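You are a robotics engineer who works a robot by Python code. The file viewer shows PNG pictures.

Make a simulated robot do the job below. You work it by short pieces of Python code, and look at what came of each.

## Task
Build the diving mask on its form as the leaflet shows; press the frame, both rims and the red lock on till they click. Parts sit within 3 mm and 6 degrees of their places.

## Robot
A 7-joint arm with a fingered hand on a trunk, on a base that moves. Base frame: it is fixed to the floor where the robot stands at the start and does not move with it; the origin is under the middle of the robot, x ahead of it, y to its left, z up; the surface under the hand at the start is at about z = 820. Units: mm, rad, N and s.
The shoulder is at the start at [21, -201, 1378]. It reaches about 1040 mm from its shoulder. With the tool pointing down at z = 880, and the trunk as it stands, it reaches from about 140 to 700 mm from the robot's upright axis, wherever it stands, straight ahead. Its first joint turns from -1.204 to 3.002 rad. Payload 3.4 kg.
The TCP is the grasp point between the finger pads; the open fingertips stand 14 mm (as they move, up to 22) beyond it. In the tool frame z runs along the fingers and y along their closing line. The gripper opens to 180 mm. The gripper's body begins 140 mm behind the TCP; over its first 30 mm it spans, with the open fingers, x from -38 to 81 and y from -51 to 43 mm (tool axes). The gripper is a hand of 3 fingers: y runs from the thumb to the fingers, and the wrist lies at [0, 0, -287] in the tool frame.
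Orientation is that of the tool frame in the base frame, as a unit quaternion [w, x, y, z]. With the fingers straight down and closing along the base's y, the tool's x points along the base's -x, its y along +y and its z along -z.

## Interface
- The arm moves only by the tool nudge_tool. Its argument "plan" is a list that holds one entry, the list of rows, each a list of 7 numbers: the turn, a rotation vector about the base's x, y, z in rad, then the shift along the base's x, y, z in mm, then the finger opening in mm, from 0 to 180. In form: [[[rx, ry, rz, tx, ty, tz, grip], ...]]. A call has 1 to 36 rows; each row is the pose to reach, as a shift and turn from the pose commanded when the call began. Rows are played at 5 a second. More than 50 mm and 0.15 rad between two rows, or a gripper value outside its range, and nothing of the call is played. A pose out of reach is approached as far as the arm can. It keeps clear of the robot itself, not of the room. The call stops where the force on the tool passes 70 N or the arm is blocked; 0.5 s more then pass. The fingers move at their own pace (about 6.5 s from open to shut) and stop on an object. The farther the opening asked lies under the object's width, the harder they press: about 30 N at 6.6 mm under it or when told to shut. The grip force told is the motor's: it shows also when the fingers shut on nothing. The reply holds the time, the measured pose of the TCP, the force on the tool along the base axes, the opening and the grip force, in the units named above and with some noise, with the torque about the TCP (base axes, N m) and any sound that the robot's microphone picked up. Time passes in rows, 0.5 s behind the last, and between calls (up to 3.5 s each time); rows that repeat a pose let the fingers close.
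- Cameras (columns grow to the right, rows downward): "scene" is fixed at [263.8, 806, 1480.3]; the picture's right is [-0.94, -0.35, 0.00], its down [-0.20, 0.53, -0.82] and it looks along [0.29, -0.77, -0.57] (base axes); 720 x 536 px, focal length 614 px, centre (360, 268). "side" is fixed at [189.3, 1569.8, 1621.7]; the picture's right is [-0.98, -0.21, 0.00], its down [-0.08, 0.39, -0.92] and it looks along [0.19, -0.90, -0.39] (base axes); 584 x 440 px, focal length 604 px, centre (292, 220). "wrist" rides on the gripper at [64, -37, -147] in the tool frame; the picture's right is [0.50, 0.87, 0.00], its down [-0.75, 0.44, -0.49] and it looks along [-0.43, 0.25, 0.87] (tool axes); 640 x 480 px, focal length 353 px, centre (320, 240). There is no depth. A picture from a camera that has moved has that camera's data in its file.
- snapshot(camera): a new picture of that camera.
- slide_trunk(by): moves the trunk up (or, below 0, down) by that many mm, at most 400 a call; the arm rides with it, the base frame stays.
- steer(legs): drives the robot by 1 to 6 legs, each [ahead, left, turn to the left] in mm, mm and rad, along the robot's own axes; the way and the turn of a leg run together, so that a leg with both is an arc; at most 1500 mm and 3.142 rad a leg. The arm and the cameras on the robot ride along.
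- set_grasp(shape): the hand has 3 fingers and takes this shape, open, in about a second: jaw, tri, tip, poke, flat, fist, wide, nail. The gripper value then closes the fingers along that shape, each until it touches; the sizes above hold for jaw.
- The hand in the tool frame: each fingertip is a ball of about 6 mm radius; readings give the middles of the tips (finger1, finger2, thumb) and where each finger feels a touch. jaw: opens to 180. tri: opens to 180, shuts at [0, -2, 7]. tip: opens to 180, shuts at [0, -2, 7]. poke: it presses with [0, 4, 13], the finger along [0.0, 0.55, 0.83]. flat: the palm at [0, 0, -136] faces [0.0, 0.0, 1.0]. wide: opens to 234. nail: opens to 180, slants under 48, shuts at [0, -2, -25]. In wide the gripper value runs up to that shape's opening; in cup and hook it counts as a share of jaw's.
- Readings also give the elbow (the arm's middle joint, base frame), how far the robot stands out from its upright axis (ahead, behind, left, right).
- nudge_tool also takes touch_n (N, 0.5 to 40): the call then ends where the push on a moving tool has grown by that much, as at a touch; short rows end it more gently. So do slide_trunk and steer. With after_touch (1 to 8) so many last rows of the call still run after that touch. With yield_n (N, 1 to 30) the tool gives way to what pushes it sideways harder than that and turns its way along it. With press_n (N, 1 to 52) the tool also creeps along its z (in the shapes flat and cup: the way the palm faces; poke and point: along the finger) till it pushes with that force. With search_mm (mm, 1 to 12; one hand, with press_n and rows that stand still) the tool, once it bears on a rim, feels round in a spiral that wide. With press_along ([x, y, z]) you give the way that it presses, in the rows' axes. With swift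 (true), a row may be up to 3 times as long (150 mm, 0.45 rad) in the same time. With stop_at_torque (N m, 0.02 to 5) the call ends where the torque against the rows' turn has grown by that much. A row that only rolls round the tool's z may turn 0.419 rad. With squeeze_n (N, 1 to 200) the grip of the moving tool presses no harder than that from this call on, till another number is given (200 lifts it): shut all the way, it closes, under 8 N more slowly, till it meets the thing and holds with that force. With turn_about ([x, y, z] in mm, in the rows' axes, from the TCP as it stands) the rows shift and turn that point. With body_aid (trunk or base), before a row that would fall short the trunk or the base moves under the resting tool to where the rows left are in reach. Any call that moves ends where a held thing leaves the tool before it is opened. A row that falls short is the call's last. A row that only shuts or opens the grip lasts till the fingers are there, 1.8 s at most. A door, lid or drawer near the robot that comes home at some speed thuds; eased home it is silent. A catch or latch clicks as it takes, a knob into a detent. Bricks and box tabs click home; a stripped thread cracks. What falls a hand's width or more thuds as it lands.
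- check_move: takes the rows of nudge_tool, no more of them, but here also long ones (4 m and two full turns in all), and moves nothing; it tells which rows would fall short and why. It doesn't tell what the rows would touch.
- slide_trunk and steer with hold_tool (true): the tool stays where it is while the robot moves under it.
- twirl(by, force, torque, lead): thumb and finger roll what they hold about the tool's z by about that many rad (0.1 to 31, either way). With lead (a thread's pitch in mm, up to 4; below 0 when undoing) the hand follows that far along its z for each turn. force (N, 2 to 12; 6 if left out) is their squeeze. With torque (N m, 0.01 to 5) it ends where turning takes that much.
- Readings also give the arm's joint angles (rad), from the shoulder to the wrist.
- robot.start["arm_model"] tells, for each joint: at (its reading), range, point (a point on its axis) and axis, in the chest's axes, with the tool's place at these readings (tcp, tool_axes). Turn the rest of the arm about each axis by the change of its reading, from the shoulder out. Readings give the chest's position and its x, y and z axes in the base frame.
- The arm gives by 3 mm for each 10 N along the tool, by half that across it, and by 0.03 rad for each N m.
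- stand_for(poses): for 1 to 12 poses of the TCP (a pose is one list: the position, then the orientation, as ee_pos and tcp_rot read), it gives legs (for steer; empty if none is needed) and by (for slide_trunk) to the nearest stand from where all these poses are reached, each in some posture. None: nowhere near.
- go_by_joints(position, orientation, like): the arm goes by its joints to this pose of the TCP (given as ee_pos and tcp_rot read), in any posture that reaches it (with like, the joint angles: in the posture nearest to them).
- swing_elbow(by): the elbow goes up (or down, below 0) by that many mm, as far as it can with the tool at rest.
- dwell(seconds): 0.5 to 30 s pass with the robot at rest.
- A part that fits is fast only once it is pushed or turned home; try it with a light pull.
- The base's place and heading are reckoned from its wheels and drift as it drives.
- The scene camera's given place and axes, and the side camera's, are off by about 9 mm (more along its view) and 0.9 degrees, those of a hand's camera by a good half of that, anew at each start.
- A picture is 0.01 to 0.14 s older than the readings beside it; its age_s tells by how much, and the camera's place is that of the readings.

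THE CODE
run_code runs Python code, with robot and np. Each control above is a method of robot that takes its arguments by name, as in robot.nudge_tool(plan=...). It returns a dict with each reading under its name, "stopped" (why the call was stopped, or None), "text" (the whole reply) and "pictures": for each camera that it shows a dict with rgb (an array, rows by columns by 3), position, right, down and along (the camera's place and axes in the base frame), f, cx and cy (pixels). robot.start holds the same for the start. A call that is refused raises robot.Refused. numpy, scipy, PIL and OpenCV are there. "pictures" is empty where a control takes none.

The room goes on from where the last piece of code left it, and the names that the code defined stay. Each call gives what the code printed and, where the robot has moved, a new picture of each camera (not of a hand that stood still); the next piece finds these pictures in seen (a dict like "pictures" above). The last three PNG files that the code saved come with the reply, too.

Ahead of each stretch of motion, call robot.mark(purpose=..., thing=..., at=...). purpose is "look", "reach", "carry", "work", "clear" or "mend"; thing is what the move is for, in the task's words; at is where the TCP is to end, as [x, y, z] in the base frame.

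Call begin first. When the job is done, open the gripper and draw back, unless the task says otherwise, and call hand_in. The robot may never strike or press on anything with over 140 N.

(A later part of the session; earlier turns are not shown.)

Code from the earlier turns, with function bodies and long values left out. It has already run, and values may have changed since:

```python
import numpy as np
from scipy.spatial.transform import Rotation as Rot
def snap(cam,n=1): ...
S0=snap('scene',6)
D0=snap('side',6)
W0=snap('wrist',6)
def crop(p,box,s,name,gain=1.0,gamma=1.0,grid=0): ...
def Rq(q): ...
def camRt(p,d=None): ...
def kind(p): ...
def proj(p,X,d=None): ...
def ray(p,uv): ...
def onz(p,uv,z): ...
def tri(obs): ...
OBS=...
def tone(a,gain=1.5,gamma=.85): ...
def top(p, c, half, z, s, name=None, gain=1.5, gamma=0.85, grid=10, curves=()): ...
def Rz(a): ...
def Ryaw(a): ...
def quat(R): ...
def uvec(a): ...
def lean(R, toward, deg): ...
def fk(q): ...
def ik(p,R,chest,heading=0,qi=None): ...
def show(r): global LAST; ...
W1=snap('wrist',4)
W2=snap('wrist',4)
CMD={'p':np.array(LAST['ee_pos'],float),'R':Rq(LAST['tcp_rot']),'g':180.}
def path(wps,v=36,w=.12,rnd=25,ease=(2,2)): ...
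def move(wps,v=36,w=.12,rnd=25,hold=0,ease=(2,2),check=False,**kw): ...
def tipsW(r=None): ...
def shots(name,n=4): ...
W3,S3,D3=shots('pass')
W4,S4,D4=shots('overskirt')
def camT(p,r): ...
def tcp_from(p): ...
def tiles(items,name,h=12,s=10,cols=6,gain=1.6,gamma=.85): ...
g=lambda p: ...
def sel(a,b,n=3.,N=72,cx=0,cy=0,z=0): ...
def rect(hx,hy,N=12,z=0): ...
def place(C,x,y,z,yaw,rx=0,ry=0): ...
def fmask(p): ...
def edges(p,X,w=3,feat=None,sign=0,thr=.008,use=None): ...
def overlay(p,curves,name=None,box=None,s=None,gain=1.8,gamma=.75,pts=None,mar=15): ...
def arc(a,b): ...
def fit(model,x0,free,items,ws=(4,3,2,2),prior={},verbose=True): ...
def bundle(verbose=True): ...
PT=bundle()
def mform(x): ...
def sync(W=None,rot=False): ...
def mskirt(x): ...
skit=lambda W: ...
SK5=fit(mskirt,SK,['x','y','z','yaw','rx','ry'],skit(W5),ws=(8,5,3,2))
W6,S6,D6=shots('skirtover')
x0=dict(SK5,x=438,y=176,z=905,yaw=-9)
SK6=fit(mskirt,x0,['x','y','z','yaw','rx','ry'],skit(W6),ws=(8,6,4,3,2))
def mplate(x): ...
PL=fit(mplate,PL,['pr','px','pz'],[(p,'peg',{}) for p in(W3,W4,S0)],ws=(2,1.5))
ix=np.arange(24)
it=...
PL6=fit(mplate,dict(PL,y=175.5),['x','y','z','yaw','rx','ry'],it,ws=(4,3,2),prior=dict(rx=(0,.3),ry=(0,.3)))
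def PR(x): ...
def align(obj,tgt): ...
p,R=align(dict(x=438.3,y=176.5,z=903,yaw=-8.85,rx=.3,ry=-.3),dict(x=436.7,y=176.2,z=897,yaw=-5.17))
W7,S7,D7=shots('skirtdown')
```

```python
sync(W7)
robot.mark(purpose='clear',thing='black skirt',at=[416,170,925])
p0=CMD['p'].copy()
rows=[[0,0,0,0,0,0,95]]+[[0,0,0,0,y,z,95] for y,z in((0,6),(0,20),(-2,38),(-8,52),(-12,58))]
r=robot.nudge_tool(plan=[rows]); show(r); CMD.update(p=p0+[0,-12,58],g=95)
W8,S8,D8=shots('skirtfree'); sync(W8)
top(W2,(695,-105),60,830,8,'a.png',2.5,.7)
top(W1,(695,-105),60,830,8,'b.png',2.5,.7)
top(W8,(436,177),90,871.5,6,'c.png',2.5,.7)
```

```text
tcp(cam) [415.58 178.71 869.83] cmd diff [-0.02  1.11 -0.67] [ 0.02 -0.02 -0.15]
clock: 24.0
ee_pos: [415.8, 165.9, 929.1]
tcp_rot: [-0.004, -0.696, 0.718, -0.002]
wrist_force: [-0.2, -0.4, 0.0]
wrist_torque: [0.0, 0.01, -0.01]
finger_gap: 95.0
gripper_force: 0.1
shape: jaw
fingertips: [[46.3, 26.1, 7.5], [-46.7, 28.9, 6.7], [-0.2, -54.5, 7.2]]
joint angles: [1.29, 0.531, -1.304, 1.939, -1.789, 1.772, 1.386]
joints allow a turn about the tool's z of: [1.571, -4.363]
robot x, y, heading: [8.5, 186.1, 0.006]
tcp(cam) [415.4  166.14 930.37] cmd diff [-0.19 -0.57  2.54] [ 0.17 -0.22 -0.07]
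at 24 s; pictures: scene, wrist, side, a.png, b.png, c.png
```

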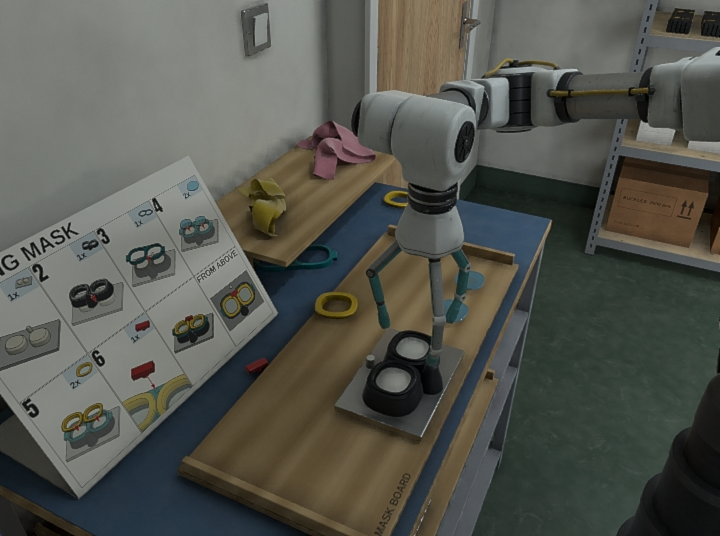

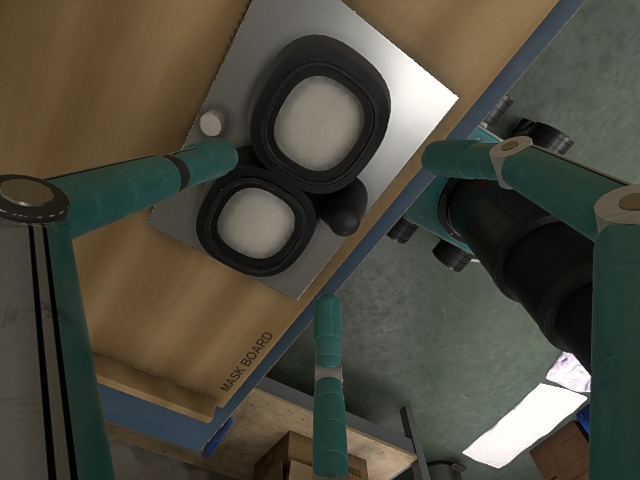

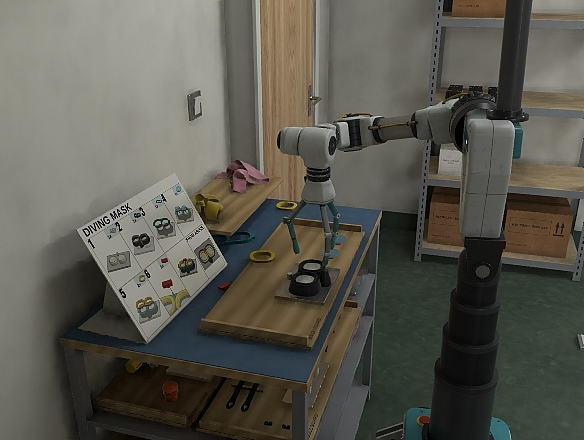

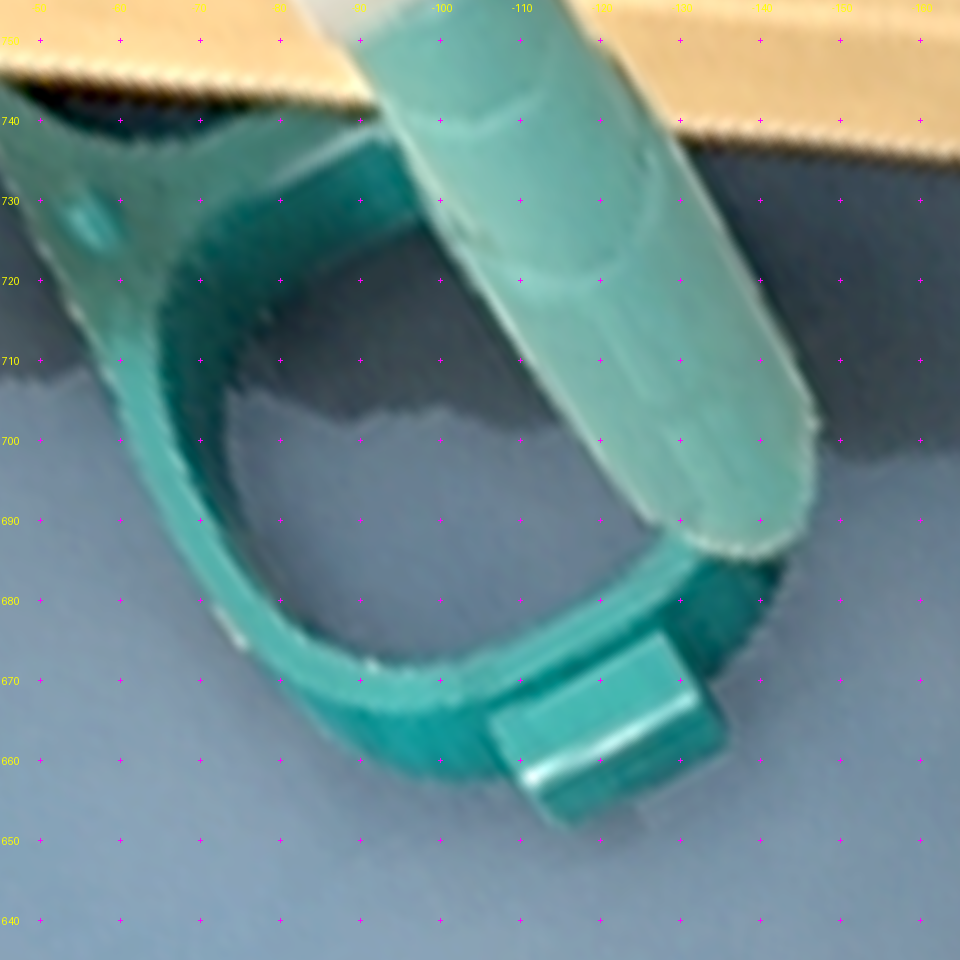

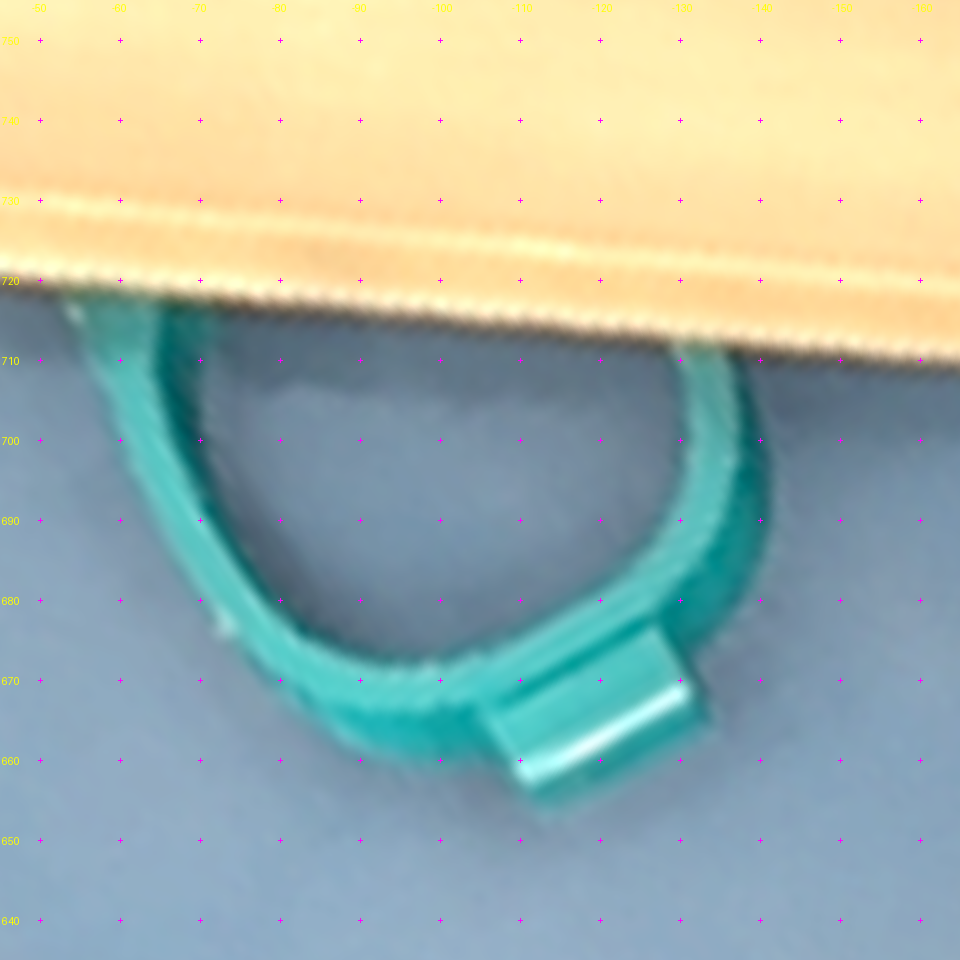

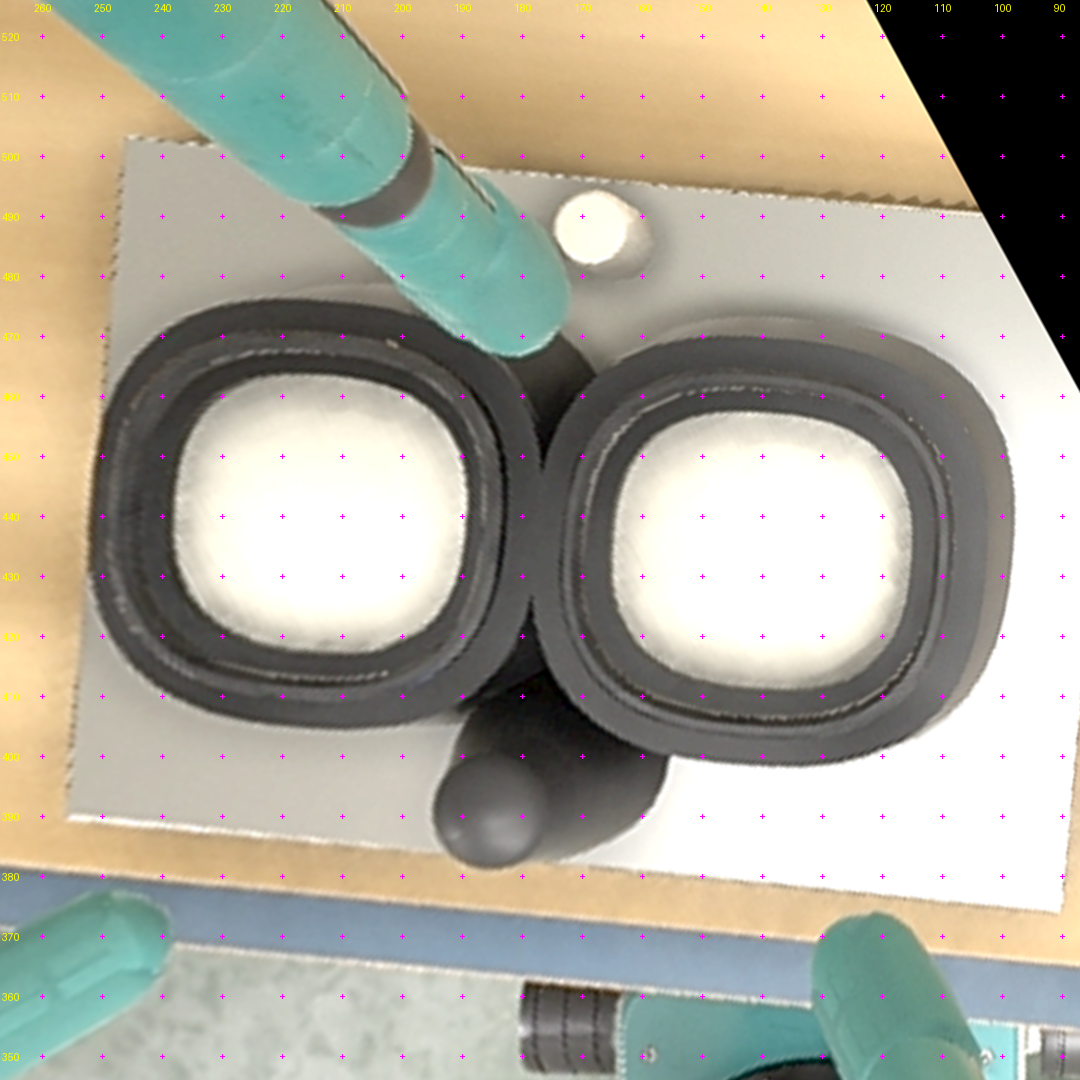

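```python
def onplane(p,uv,P0,n):
    t,d=ray(p,uv); return t+d*((P0-t)@n)/(d@n)
def fing(p,W,uvs,az):
    P,R=tcp_from(W); e=R@uvec(az); n=np.cross(e,R[:,2])
    return [(round(float((X-P)@e),1),round(float((X-P)@R[:,2]),1)) for X in [onplane(p,uv,P,n) for uv in uvs]]
print('180 f2',fing(S0,W0,[(458.5,20.5),(435.4,53.3),(425.9,78.3),(421.75,95.9)],150))
crop(S8,(355,230,485,380),8,'a.png',1.8,.8,10)
# edges of board and shelf
BU=uvec(-5.2);BV=uvec(84.8)
def mline(x):
    v=np.linspace(x['v0'],x['v1'],30)
    return {'e':np.outer(x['u']+x['k']*(v+50)/100,BU)+np.outer(v,BV)+[0,0,x['z']]}
print(PT['shelfN']@BU,PT['shelfF']@BU,np.array([611,-113,0])@BU,np.array([611,-113,0])@BV)
BE=fit(mline,dict(u=619,k=0,z=831,v0=-150,v1=40),['u','k','z'],[(p,'e',{}) for p in(W1,W2,S0,D0)],prior=dict(z=(831.5,.3)))
crop(W2,(270,230,520,480),4,'b.png',2,.8,10)
overlay(W2,[mline(BE)['e'],mline(dict(u=679,k=0,z=908,v0=-200,v1=100))['e'],mline(dict(u=679,k=0,z=896,v0=-200,v1=100))['e']],'b.png',box=(150,230,520,480),s=3)
overlay(S0,[mline(BE)['e'],mline(dict(u=679,k=0,z=908,v0=-200,v1=110))['e'],mline(dict(u=679,k=0,z=896,v0=-200,v1=110))['e']],'c.png')
```

```text
180 f2 [(27.2, -136.4), (69.7, -76.3), (86.4, -27.6), (93.3, 8.3)]
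679.0266076497837 679.6483118304681 618.726849116707 -57.158430542760996
{'u': 618.31, 'k': 0.13, 'z': 830.21} n [30, 30, 30, 30] med 0.13
at 24 s; pictures: a.png, b.png, c.png
```

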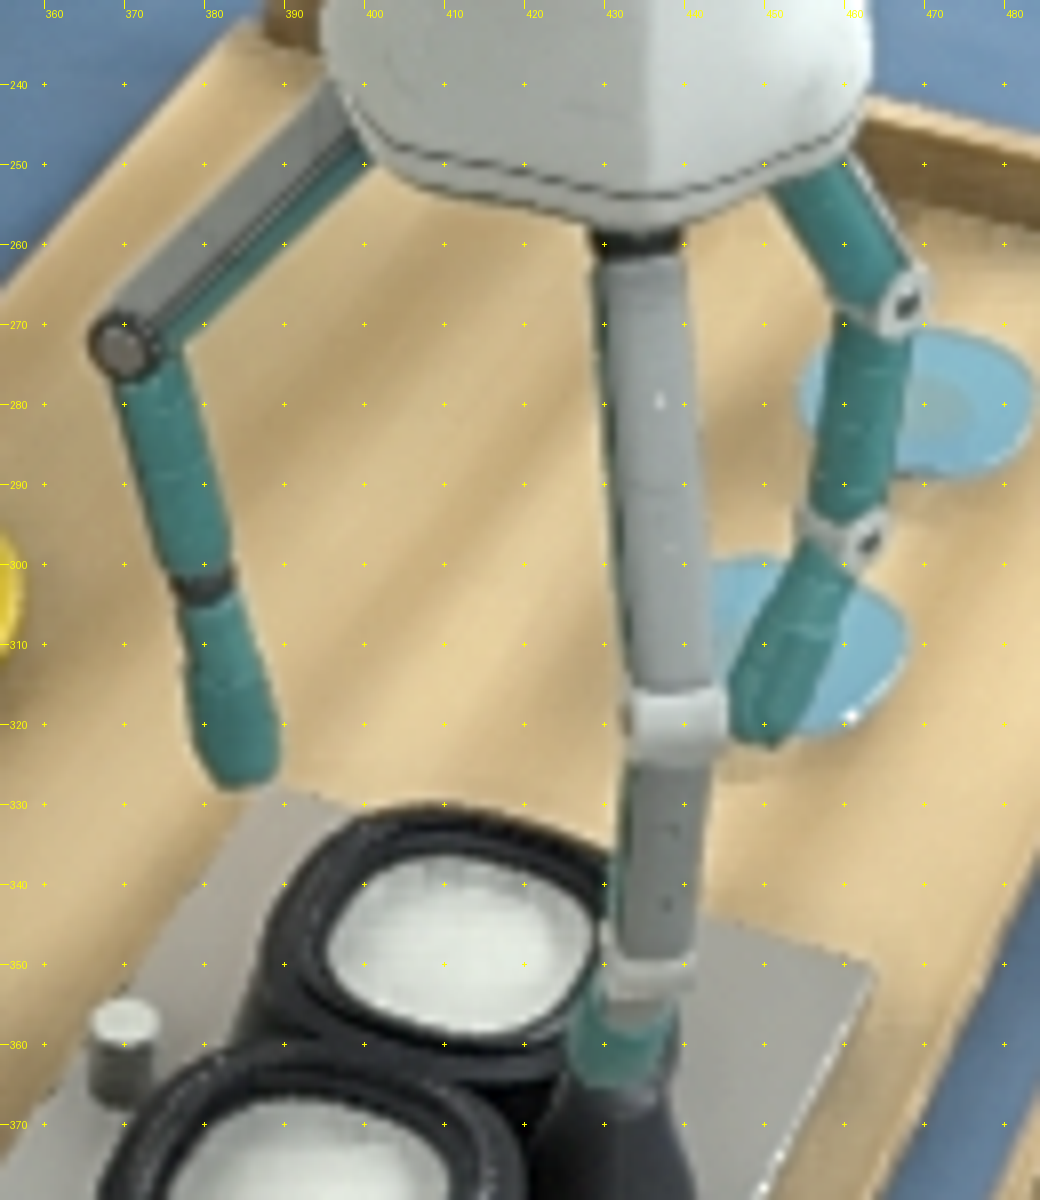

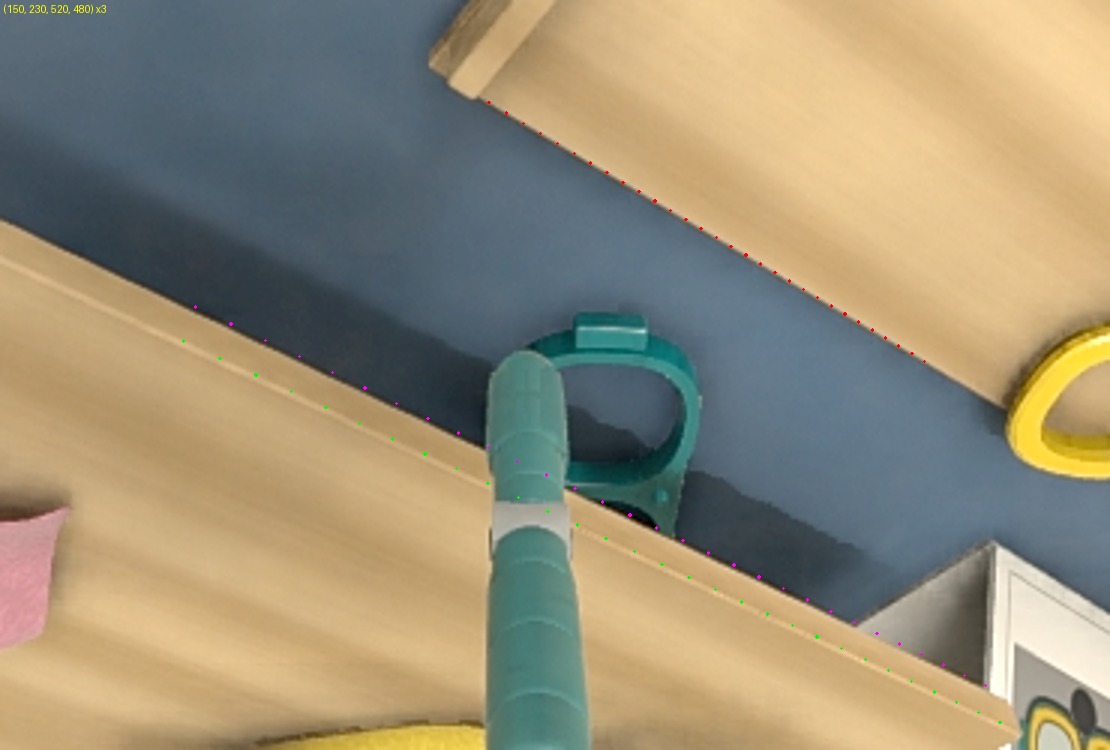

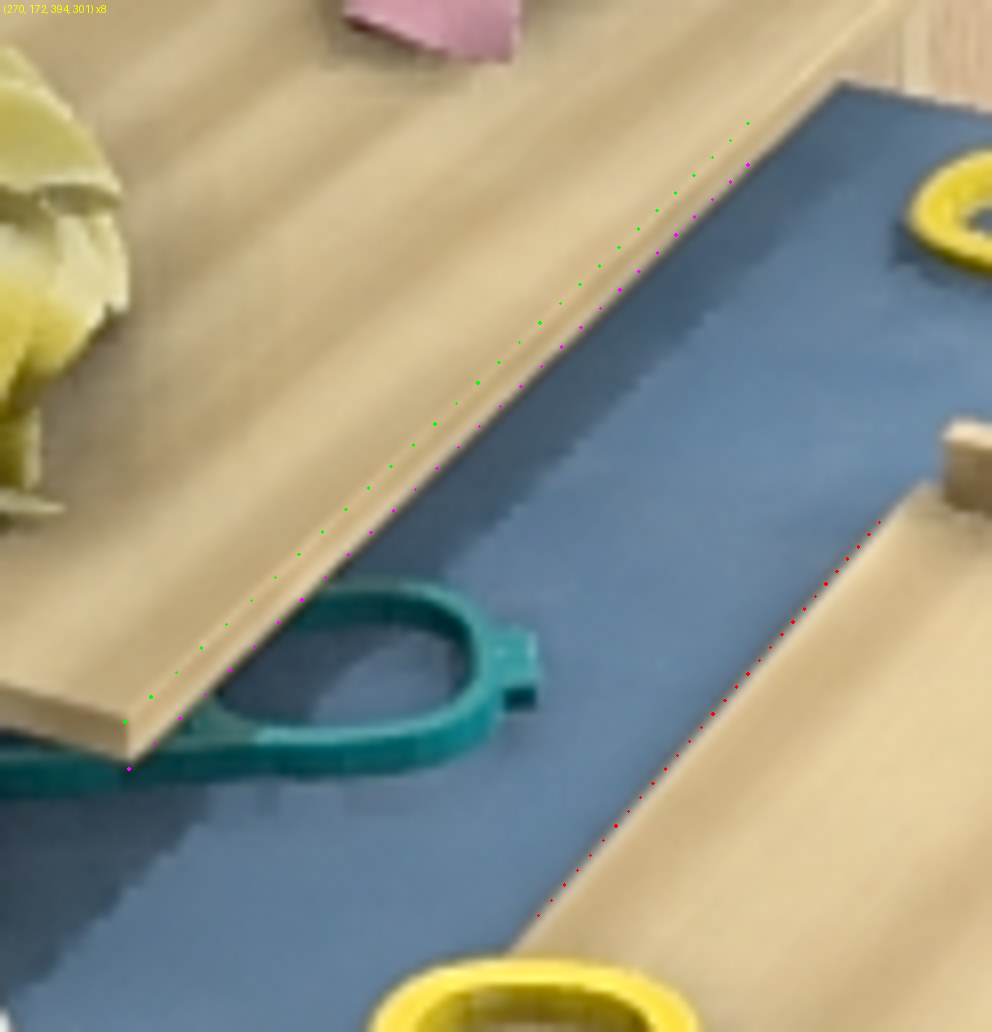

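```python
def uvz(u,v,z): return u*BU+v*BV+np.array([0,0,z])
def touv(X): X=np.asarray(X); return np.stack([X@BU,X@BV,X[...,2]],-1).round(1)
print('thumb95',fing(S8,W8,[(370.3,273.3),(380,303.5),(385,324.5)],270))
robot.mark(purpose='reach',thing='teal frame (under the shelf)',at=uvz(565,-35,828).tolist())
r=robot.set_grasp(shape='wide'); show(r); CMD['g']=234.
tip1=np.array(r['fingertips'][0])
Rd=lean(Ryaw(204.8),-5.2,5.5)
pd=lambda u,v,z:uvz(u,v,z)-Rd@tip1
print(touv(pd(688,-35,826.5)+np.array(r['fingertips'])@Rd.T))
wp=[(pd(630,-30,925),Rd,None),(pd(655,-33,862),None,None)]
move(wp,v=36,w=.14,check=True)
```

```text
thumb95 [(77.3, -76.1), (62.5, -28.0), (54.4, 7.8)]
clock: 24.9
ee_pos: [415.8, 165.8, 929.0]
tcp_rot: [-0.004, -0.696, 0.718, -0.002]
wrist_force: [0.6, -0.5, 0.1]
wrist_torque: [-0.03, -0.02, -0.02]
finger_gap: 233.0
gripper_force: 0.1
shape: wide
fingertips: [[106.6, 62.2, -9.3], [-106.9, 62.3, -9.3], [-0.2, -124.5, -9.6]]
joint angles: [1.29, 0.529, -1.304, 1.939, -1.789, 1.772, 1.386]
robot x, y, heading: [8.5, 186.1, 0.006]
[[ 688.   -35.   826.5]
 [ 504.  -141.8  844.2]
 [ 503.    73.3  844.6]]
19 every row is in reach
fingertips at the last pose, as now bent (base frame): [[650.0, -93.0, 860.0], [457.0, -183.0, 879.0], [475.0, 31.0, 879.0]]
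at 25 s; pictures: scene, wrist, side
```

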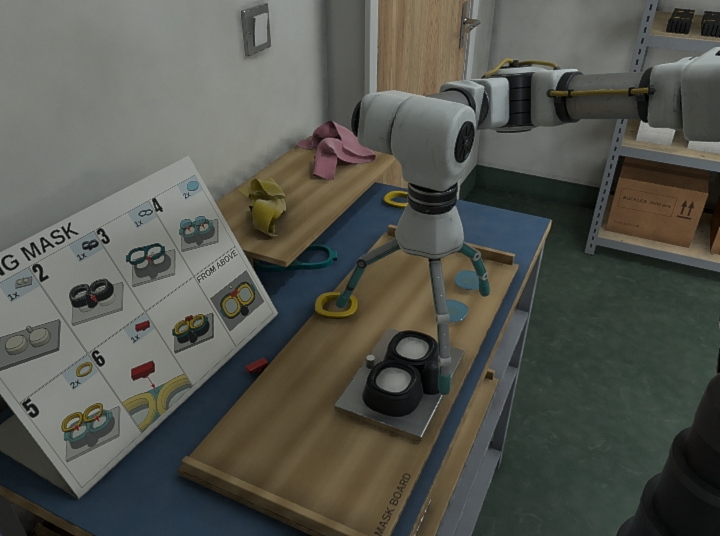

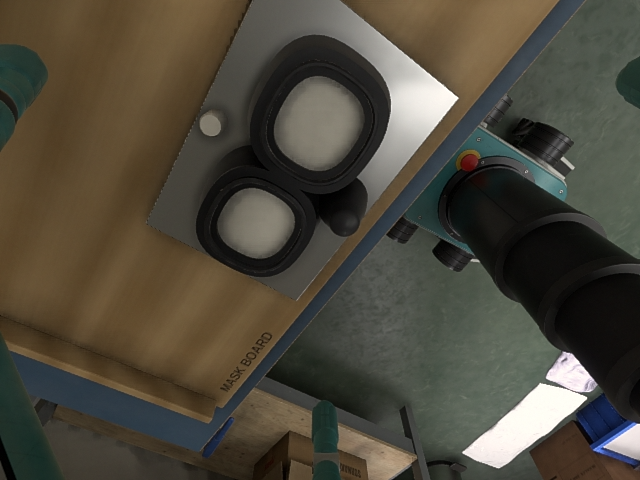

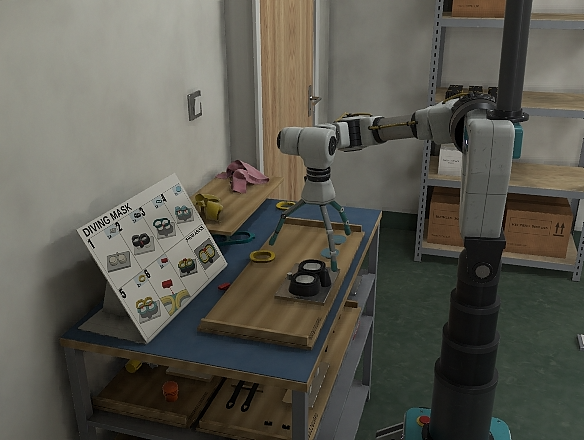

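```python
W8w=snap('wrist',4)
r=move(wp,v=36,w=.14)
W9,S9,D9=shots('preDrag'); sync(W9); print(touv(tipsW()))
crop(S9,(280,120,460,300),6,'a.png',1.8,.8,10)
overlay(S9,[tipsW(),np.array([uvz(655,-33,829.5),uvz(688,-35,829.5)]),mline(dict(u=678.5,k=0,z=896,v0=-36,v1=-34))['e']],'a.png',box=(280,120,460,320),s=6)
```

```text
clock: 29.5
ee_pos: [525.3, -81.1, 863.4]
tcp_rot: [-0.014, 0.975, 0.216, -0.047]
wrist_force: [0.3, 0.4, 0.1]
wrist_torque: [-0.01, -0.02, 0.02]
finger_gap: 232.9
gripper_force: 0.0
shape: wide
fingertips: [[106.8, 62.1, -9.8], [-108.0, 62.3, -9.9], [-0.2, -124.5, -9.6]]
joint angles: [1.253, 0.944, -1.349, 1.55, -1.714, 1.585, -1.417]
joints allow a turn about the tool's z of: [4.363, -1.571]
robot x, y, heading: [8.6, 186.1, 0.006]
err [-0.8 -0.7 -1.2] [-0.08  0.13  0.19]
tcp(cam) [525.44 -79.32 861.45] cmd diff [-0.69  1.13 -3.12] [0.06 0.21 0.14]
[[ 654.4  -33.1  861.1]
 [ 469.7 -141.3  879.5]
 [ 469.    74.4  878.9]]
at 29 s; pictures: scene, wrist, side, a.png
```

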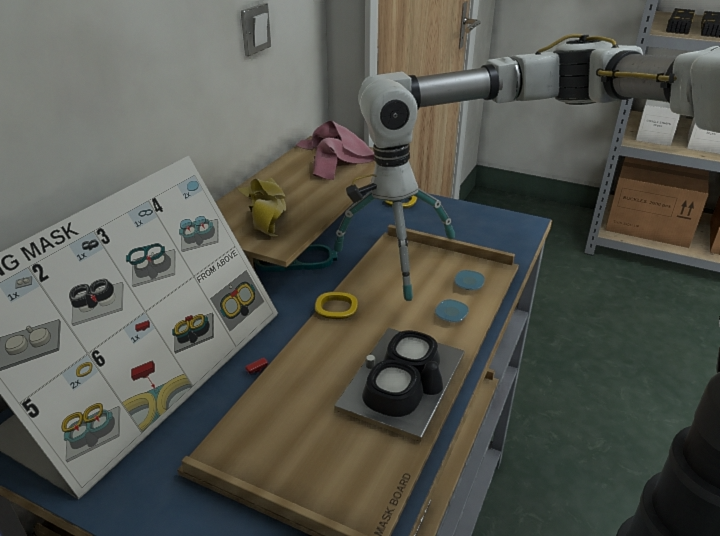

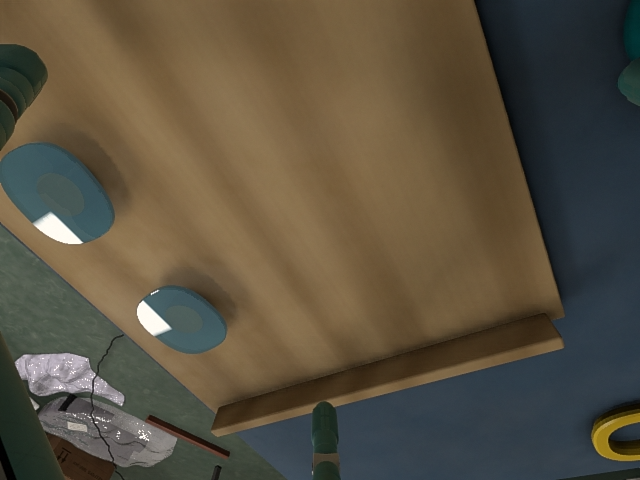

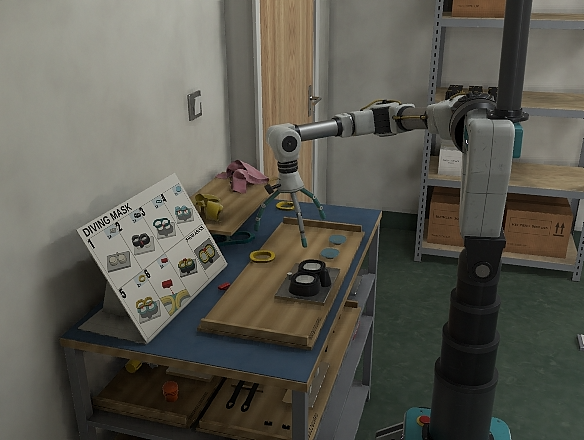

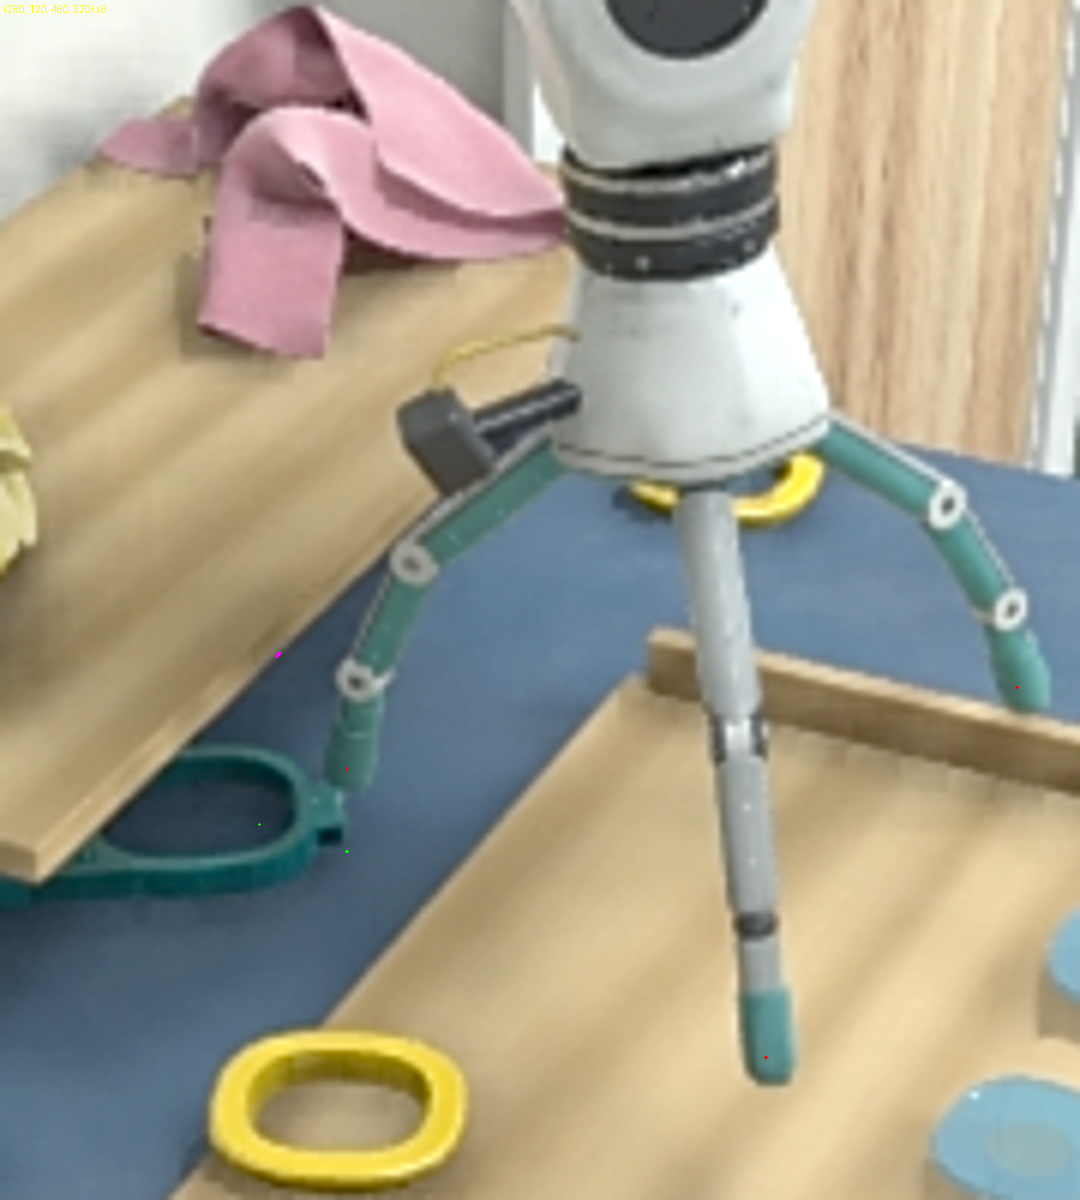

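```python
for uv,dv in (((348.7,214),8),((339.3,233.2),7),((338.3,248.3),0)): print(touv(onplane(S9,uv,uvz(0,-32.5+dv,0),BV)))
print('outer')
for uv in ((346,211),(341.5,222),(336.2,233),(335,245)): print(touv(onplane(S9,uv,uvz(0,-32.5,0),BV)),touv(onplane(S9,uv,uvz(0,-26,0),BV)))
print(fing(S9,W9,[(350.3,211.5),(340.7,231),(338.3,248.3)],30))
def mframe(x):
    f=lambda C:place(C,x['x'],x['y'],x['z'],x['yaw'],x.get('rx',0),x.get('ry',0)); d={}
    for n,s in(('L',1),('R',-1)):
        d[n]=f(sel(x['a'],x['b'],2.6,cy=s*x['h'])); d[n+'i']=f(sel(x['ai'],x['bi'],2.6,cy=s*x['h']))
        d[n+'b']=f(sel(x['a'],x['b'],2.6,cy=s*x['h'],z=-x['t'])); d[n+'ib']=f(sel(x['ai'],x['bi'],2.6,cy=s*x['h'],z=-x['t']))
    return d
FR=dict(x=734.5,y=-79.8,z=830,yaw=119,a=37.5,b=35.5,ai=32,bi=30,h=36.7,t=11,rx=0,ry=0)
FR=fit(mframe,FR,['x','y','z','yaw','ai','bi','a','b','t'],[(W2,'Li',dict(use=arc(280,120))),(W2,'L',dict(use=arc(0,65))),(W2,'Lb',dict(use=arc(35,65))),(W2,'Lib',dict(use=arc(280,350))),(W1,'Li',dict(use=arc(340,160))),(S0,'Li',dict(use=arc(320,130))),(S0,'L',dict(use=arc(125,170))),(S0,'Lb',dict(use=arc(0,65))),(S0,'Rb',dict(use=arc(330,0)))],ws=(3,2,1.5))
overlay(W2,list(mframe(FR).values()),'a.png',box=(310,320,400,420));overlay(S0,list(mframe(FR).values()),'b.png')
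U=touv(mframe(FR)['Li']); print(U[U[:,0].argmin()])
```

```text
[625.5 -24.5 946.4]
[646.1 -25.5 900.4]
[652.9 -32.5 861.5]
outer
[634.9 -32.5 946.3] [631.6 -26.  950.3]
[644.6 -32.5 921. ] [641.2 -26.  925.2]
[656.4 -32.5 894.4] [652.9 -26.  898.9]
[659.7 -32.5 867.1] [656.2 -26.  871.7]
[(86.0, -95.7), (111.0, -52.0), (120.9, -13.2)]
{'x': 741.36, 'y': -81.45, 'z': 827.63, 'yaw': 114.45, 'ai': 33.2, 'bi': 31.28, 'a': 38.59, 'b': 36.01, 't': 10.06} n [39, 14, 7, 13, 37, 28, 10, 14, 7] med 0.19
[678.9 -28.8 827.6]
at 29 s; pictures: a.png, b.png
```

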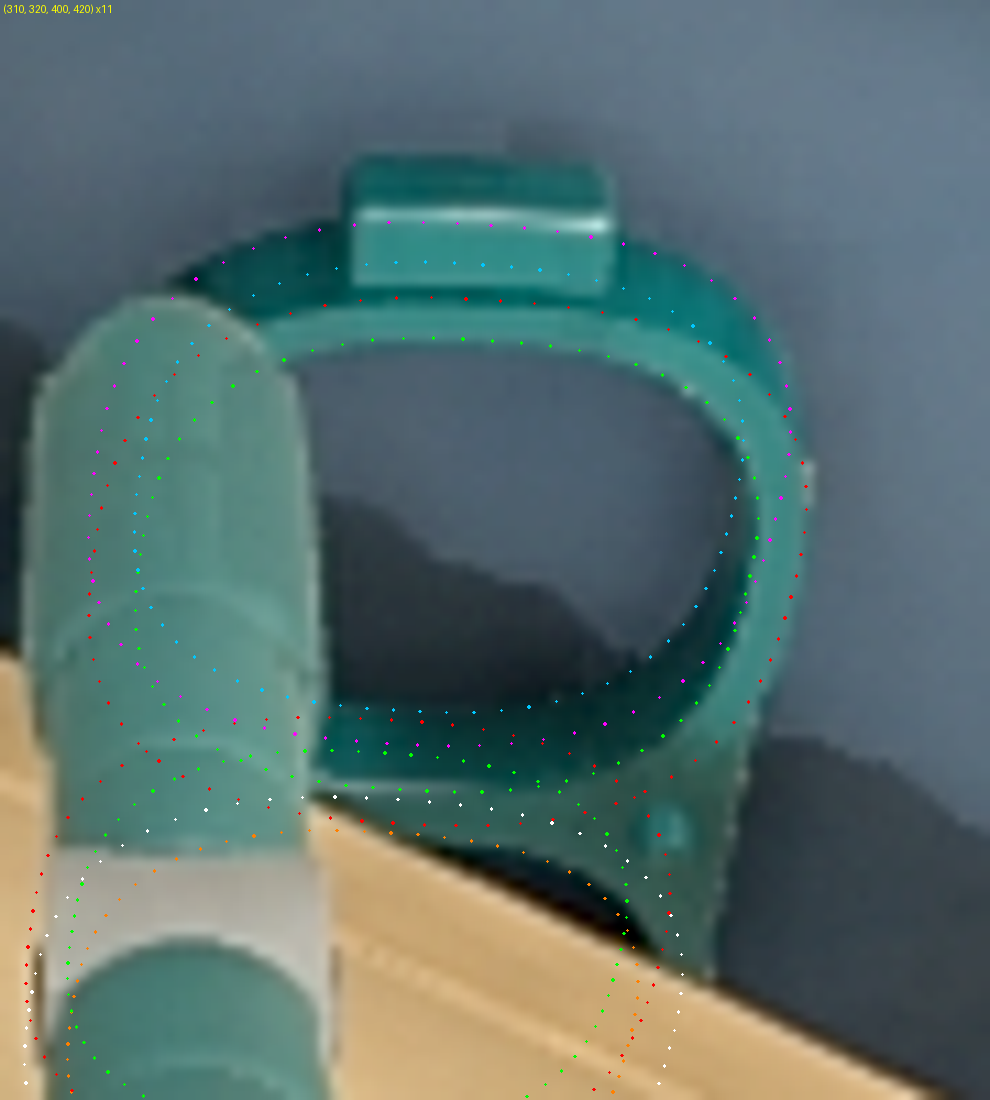

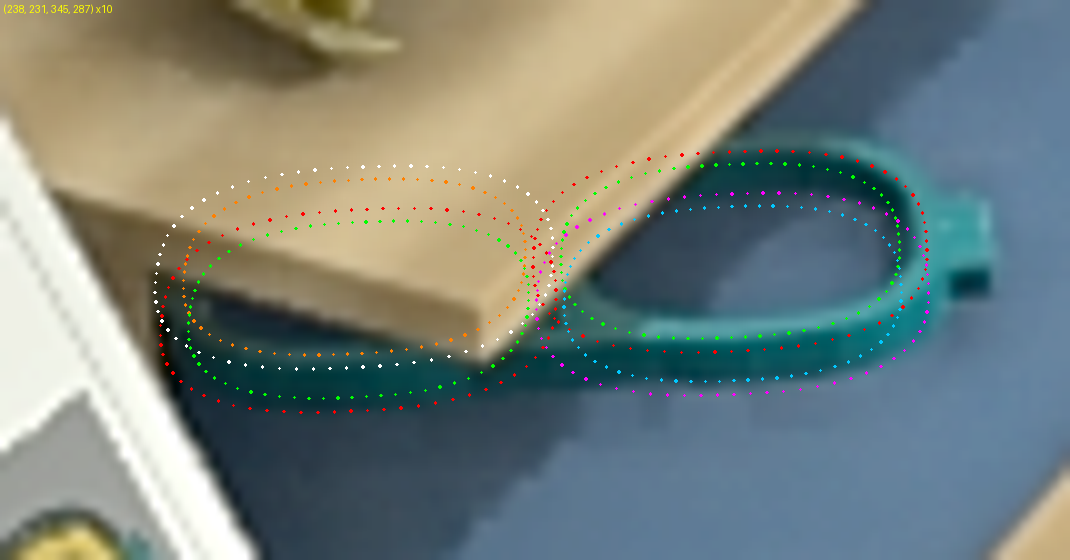

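```python
CMD['p']=(tcp_from(W9)[0]+np.array(LAST['ee_pos']))/2
tip1=np.array([106.7,62.15,-9.6])
def dpose(u,v,z,t):
    R=lean(Ryaw(204.8),-5.2,t); return (uvz(u,v,z)-R@tip1,R,None)
r=move([dpose(670,-34,841.5,1),dpose(687,-34,840,1),dpose(687,-34,827.5,4.5)],v=5,w=.03,rnd=4,touch_n=4,ease=(0,1))
print(touv(tipsW())); W10,S10,D10=shots('dip')
if not r['stopped']:
    robot.mark(purpose='work',thing='teal frame: pull it out from under the shelf',at=dpose(649.5,-34,827.5,4.5)[0].tolist())
    r=move([dpose(649.5,-34,827.5,4.5)],v=5,touch_n=6,ease=(1,1)); print(touv(tipsW()))
W11,S11,D11=shots('dragged')
crop(S10,(270,190,390,290),9,'a.png',1.8,.8);crop(S11,(270,190,390,290),9,'b.png',1.8,.8)
```

```text
clock: 32.7
ee_pos: [558.8, -85.0, 828.9]
tcp_rot: [-0.012, 0.976, 0.215, -0.041]
wrist_force: [0.4, 0.1, -0.3]
wrist_torque: [0.0, -0.01, 0.01]
finger_gap: 232.9
gripper_force: 0.1
shape: wide
fingertips: [[106.8, 62.1, -9.8], [-108.0, 62.3, -9.9], [-0.2, -124.5, -9.6]]
joint angles: [1.223, 0.876, -1.36, 1.407, -1.752, 1.525, -1.491]
joints allow a turn about the tool's z of: [4.538, -1.396]
robot x, y, heading: [8.5, 186.1, 0.006]
err [ 1.  -0.6  1.3] [-0.07  0.4   0.05]
[[ 688.1  -34.3  828.1]
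 [ 503.  -142.   844.3]
 [ 502.7   73.7  843.6]]
clock: 34.9
ee_pos: [522.7, -82.9, 827.6]
tcp_rot: [-0.011, 0.976, 0.215, -0.04]
wrist_force: [0.0, -0.3, -0.5]
wrist_torque: [0.0, -0.01, 0.02]
finger_gap: 232.9
gripper_force: 0.0
shape: wide
fingertips: [[106.8, 62.1, -9.8], [-108.0, 62.3, -9.9], [-0.2, -124.5, -9.6]]
joint angles: [1.199, 0.948, -1.36, 1.555, -1.756, 1.517, -1.412]
joints allow a turn about the tool's z of: [4.363, -1.571]
robot x, y, heading: [8.6, 186.1, 0.006]
err [ 2.3 -1.9 -0. ] [-0.16  0.27  0.05]
[[ 652.   -35.5  827.1]
 [ 466.8 -143.1  843. ]
 [ 466.5   72.5  842. ]]
at 35 s; pictures: scene, wrist, side, a.png, b.png
```

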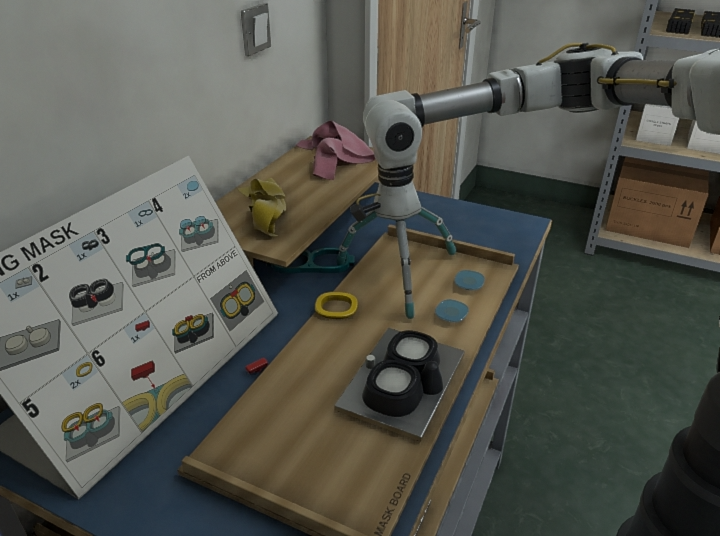

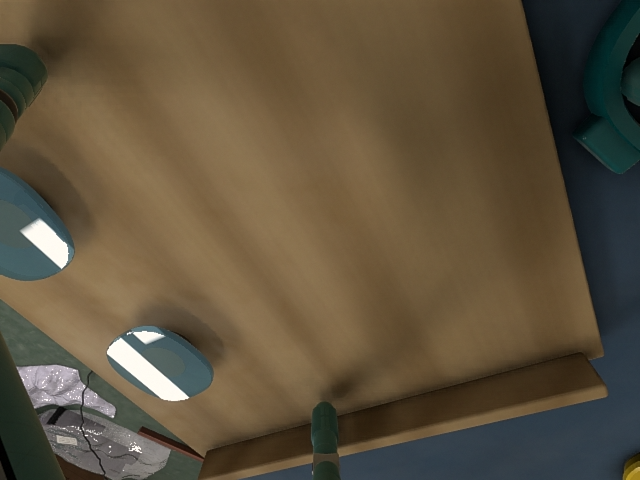

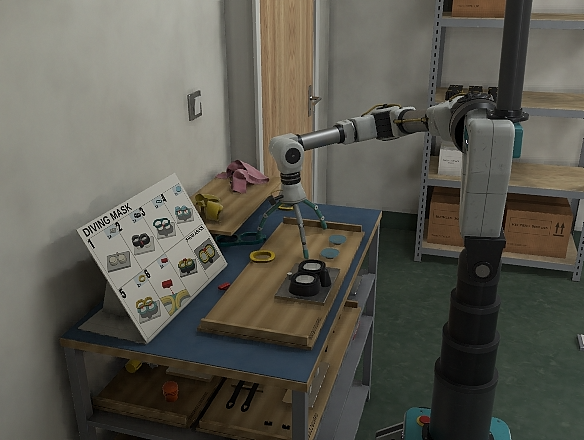

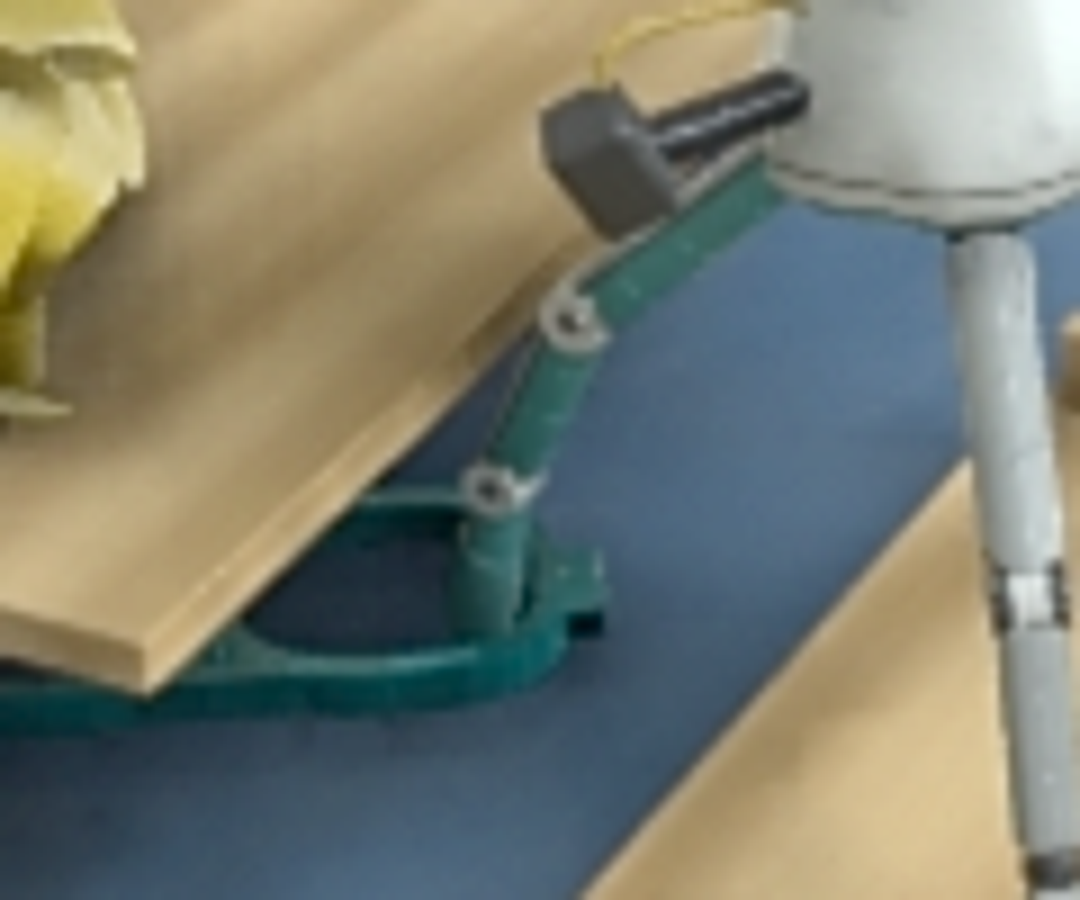

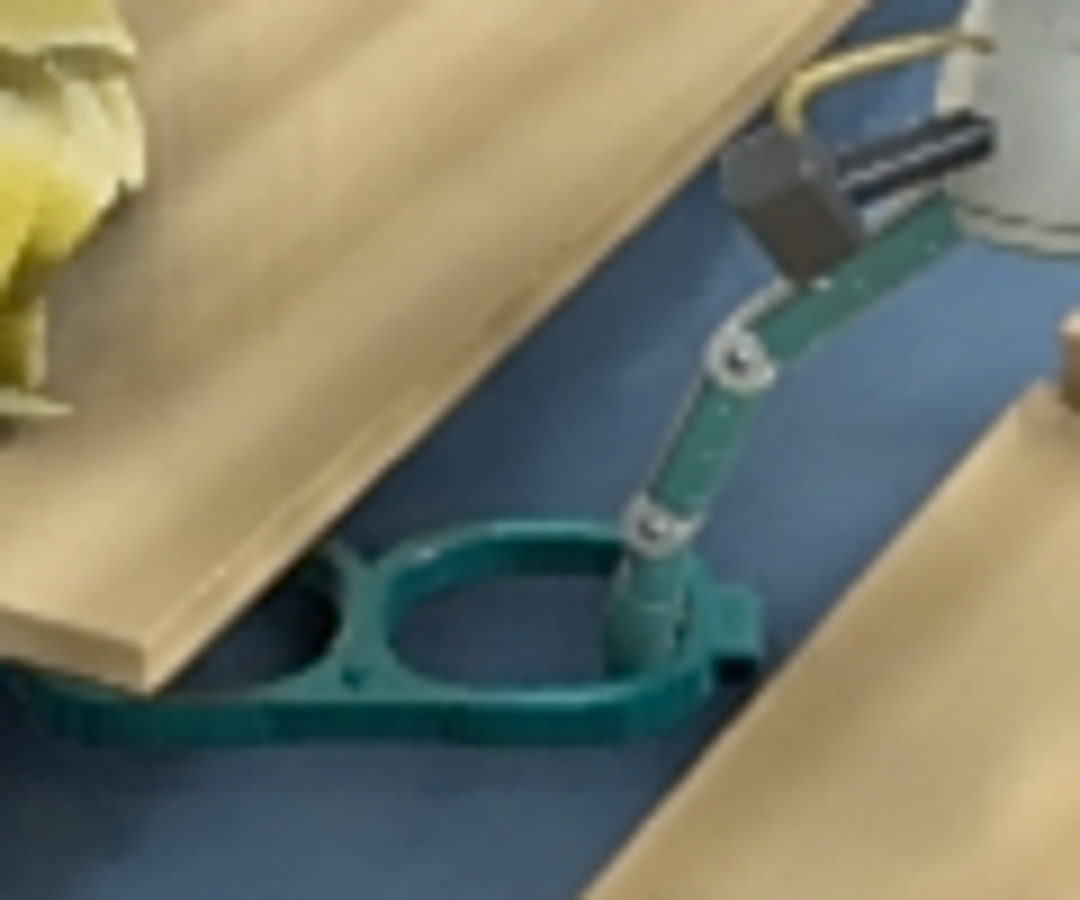

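```python
print('f1@95',fing(S8,W8,[(465.2,266.8),(460.2,296.6),(450.3,320)],30))
print('th@skirt',fing(S7,W7,[(368.2,313),(380.5,343)],270))
top(W11,(650,-100),50,829,9,'a.png',3,.7)
top(S11,(705,-85),90,829,6,'b.png',2.5,.7)
print(touv(onz(W11,[(551.5,150),(522.5,5)],830.3)))
print(touv(onz(W11,[(597,80),(621.5,85),(575,137),(620,173)],829)))
```

```text
f1@95 [(77.6, -73.4), (73.9, -23.0), (57.7, 12.3)]
th@skirt [(75.1, -77.6), (56.2, -27.7)]
[[619.7 -42.8 830.3]
 [621.5   9.5 830.3]]
[[638.6 -25.3 829. ]
 [645.5 -31.  829. ]
 [628.6 -42.4 829. ]
 [641.1 -65.2 829. ]]
at 35 s; pictures: a.png, b.png
```

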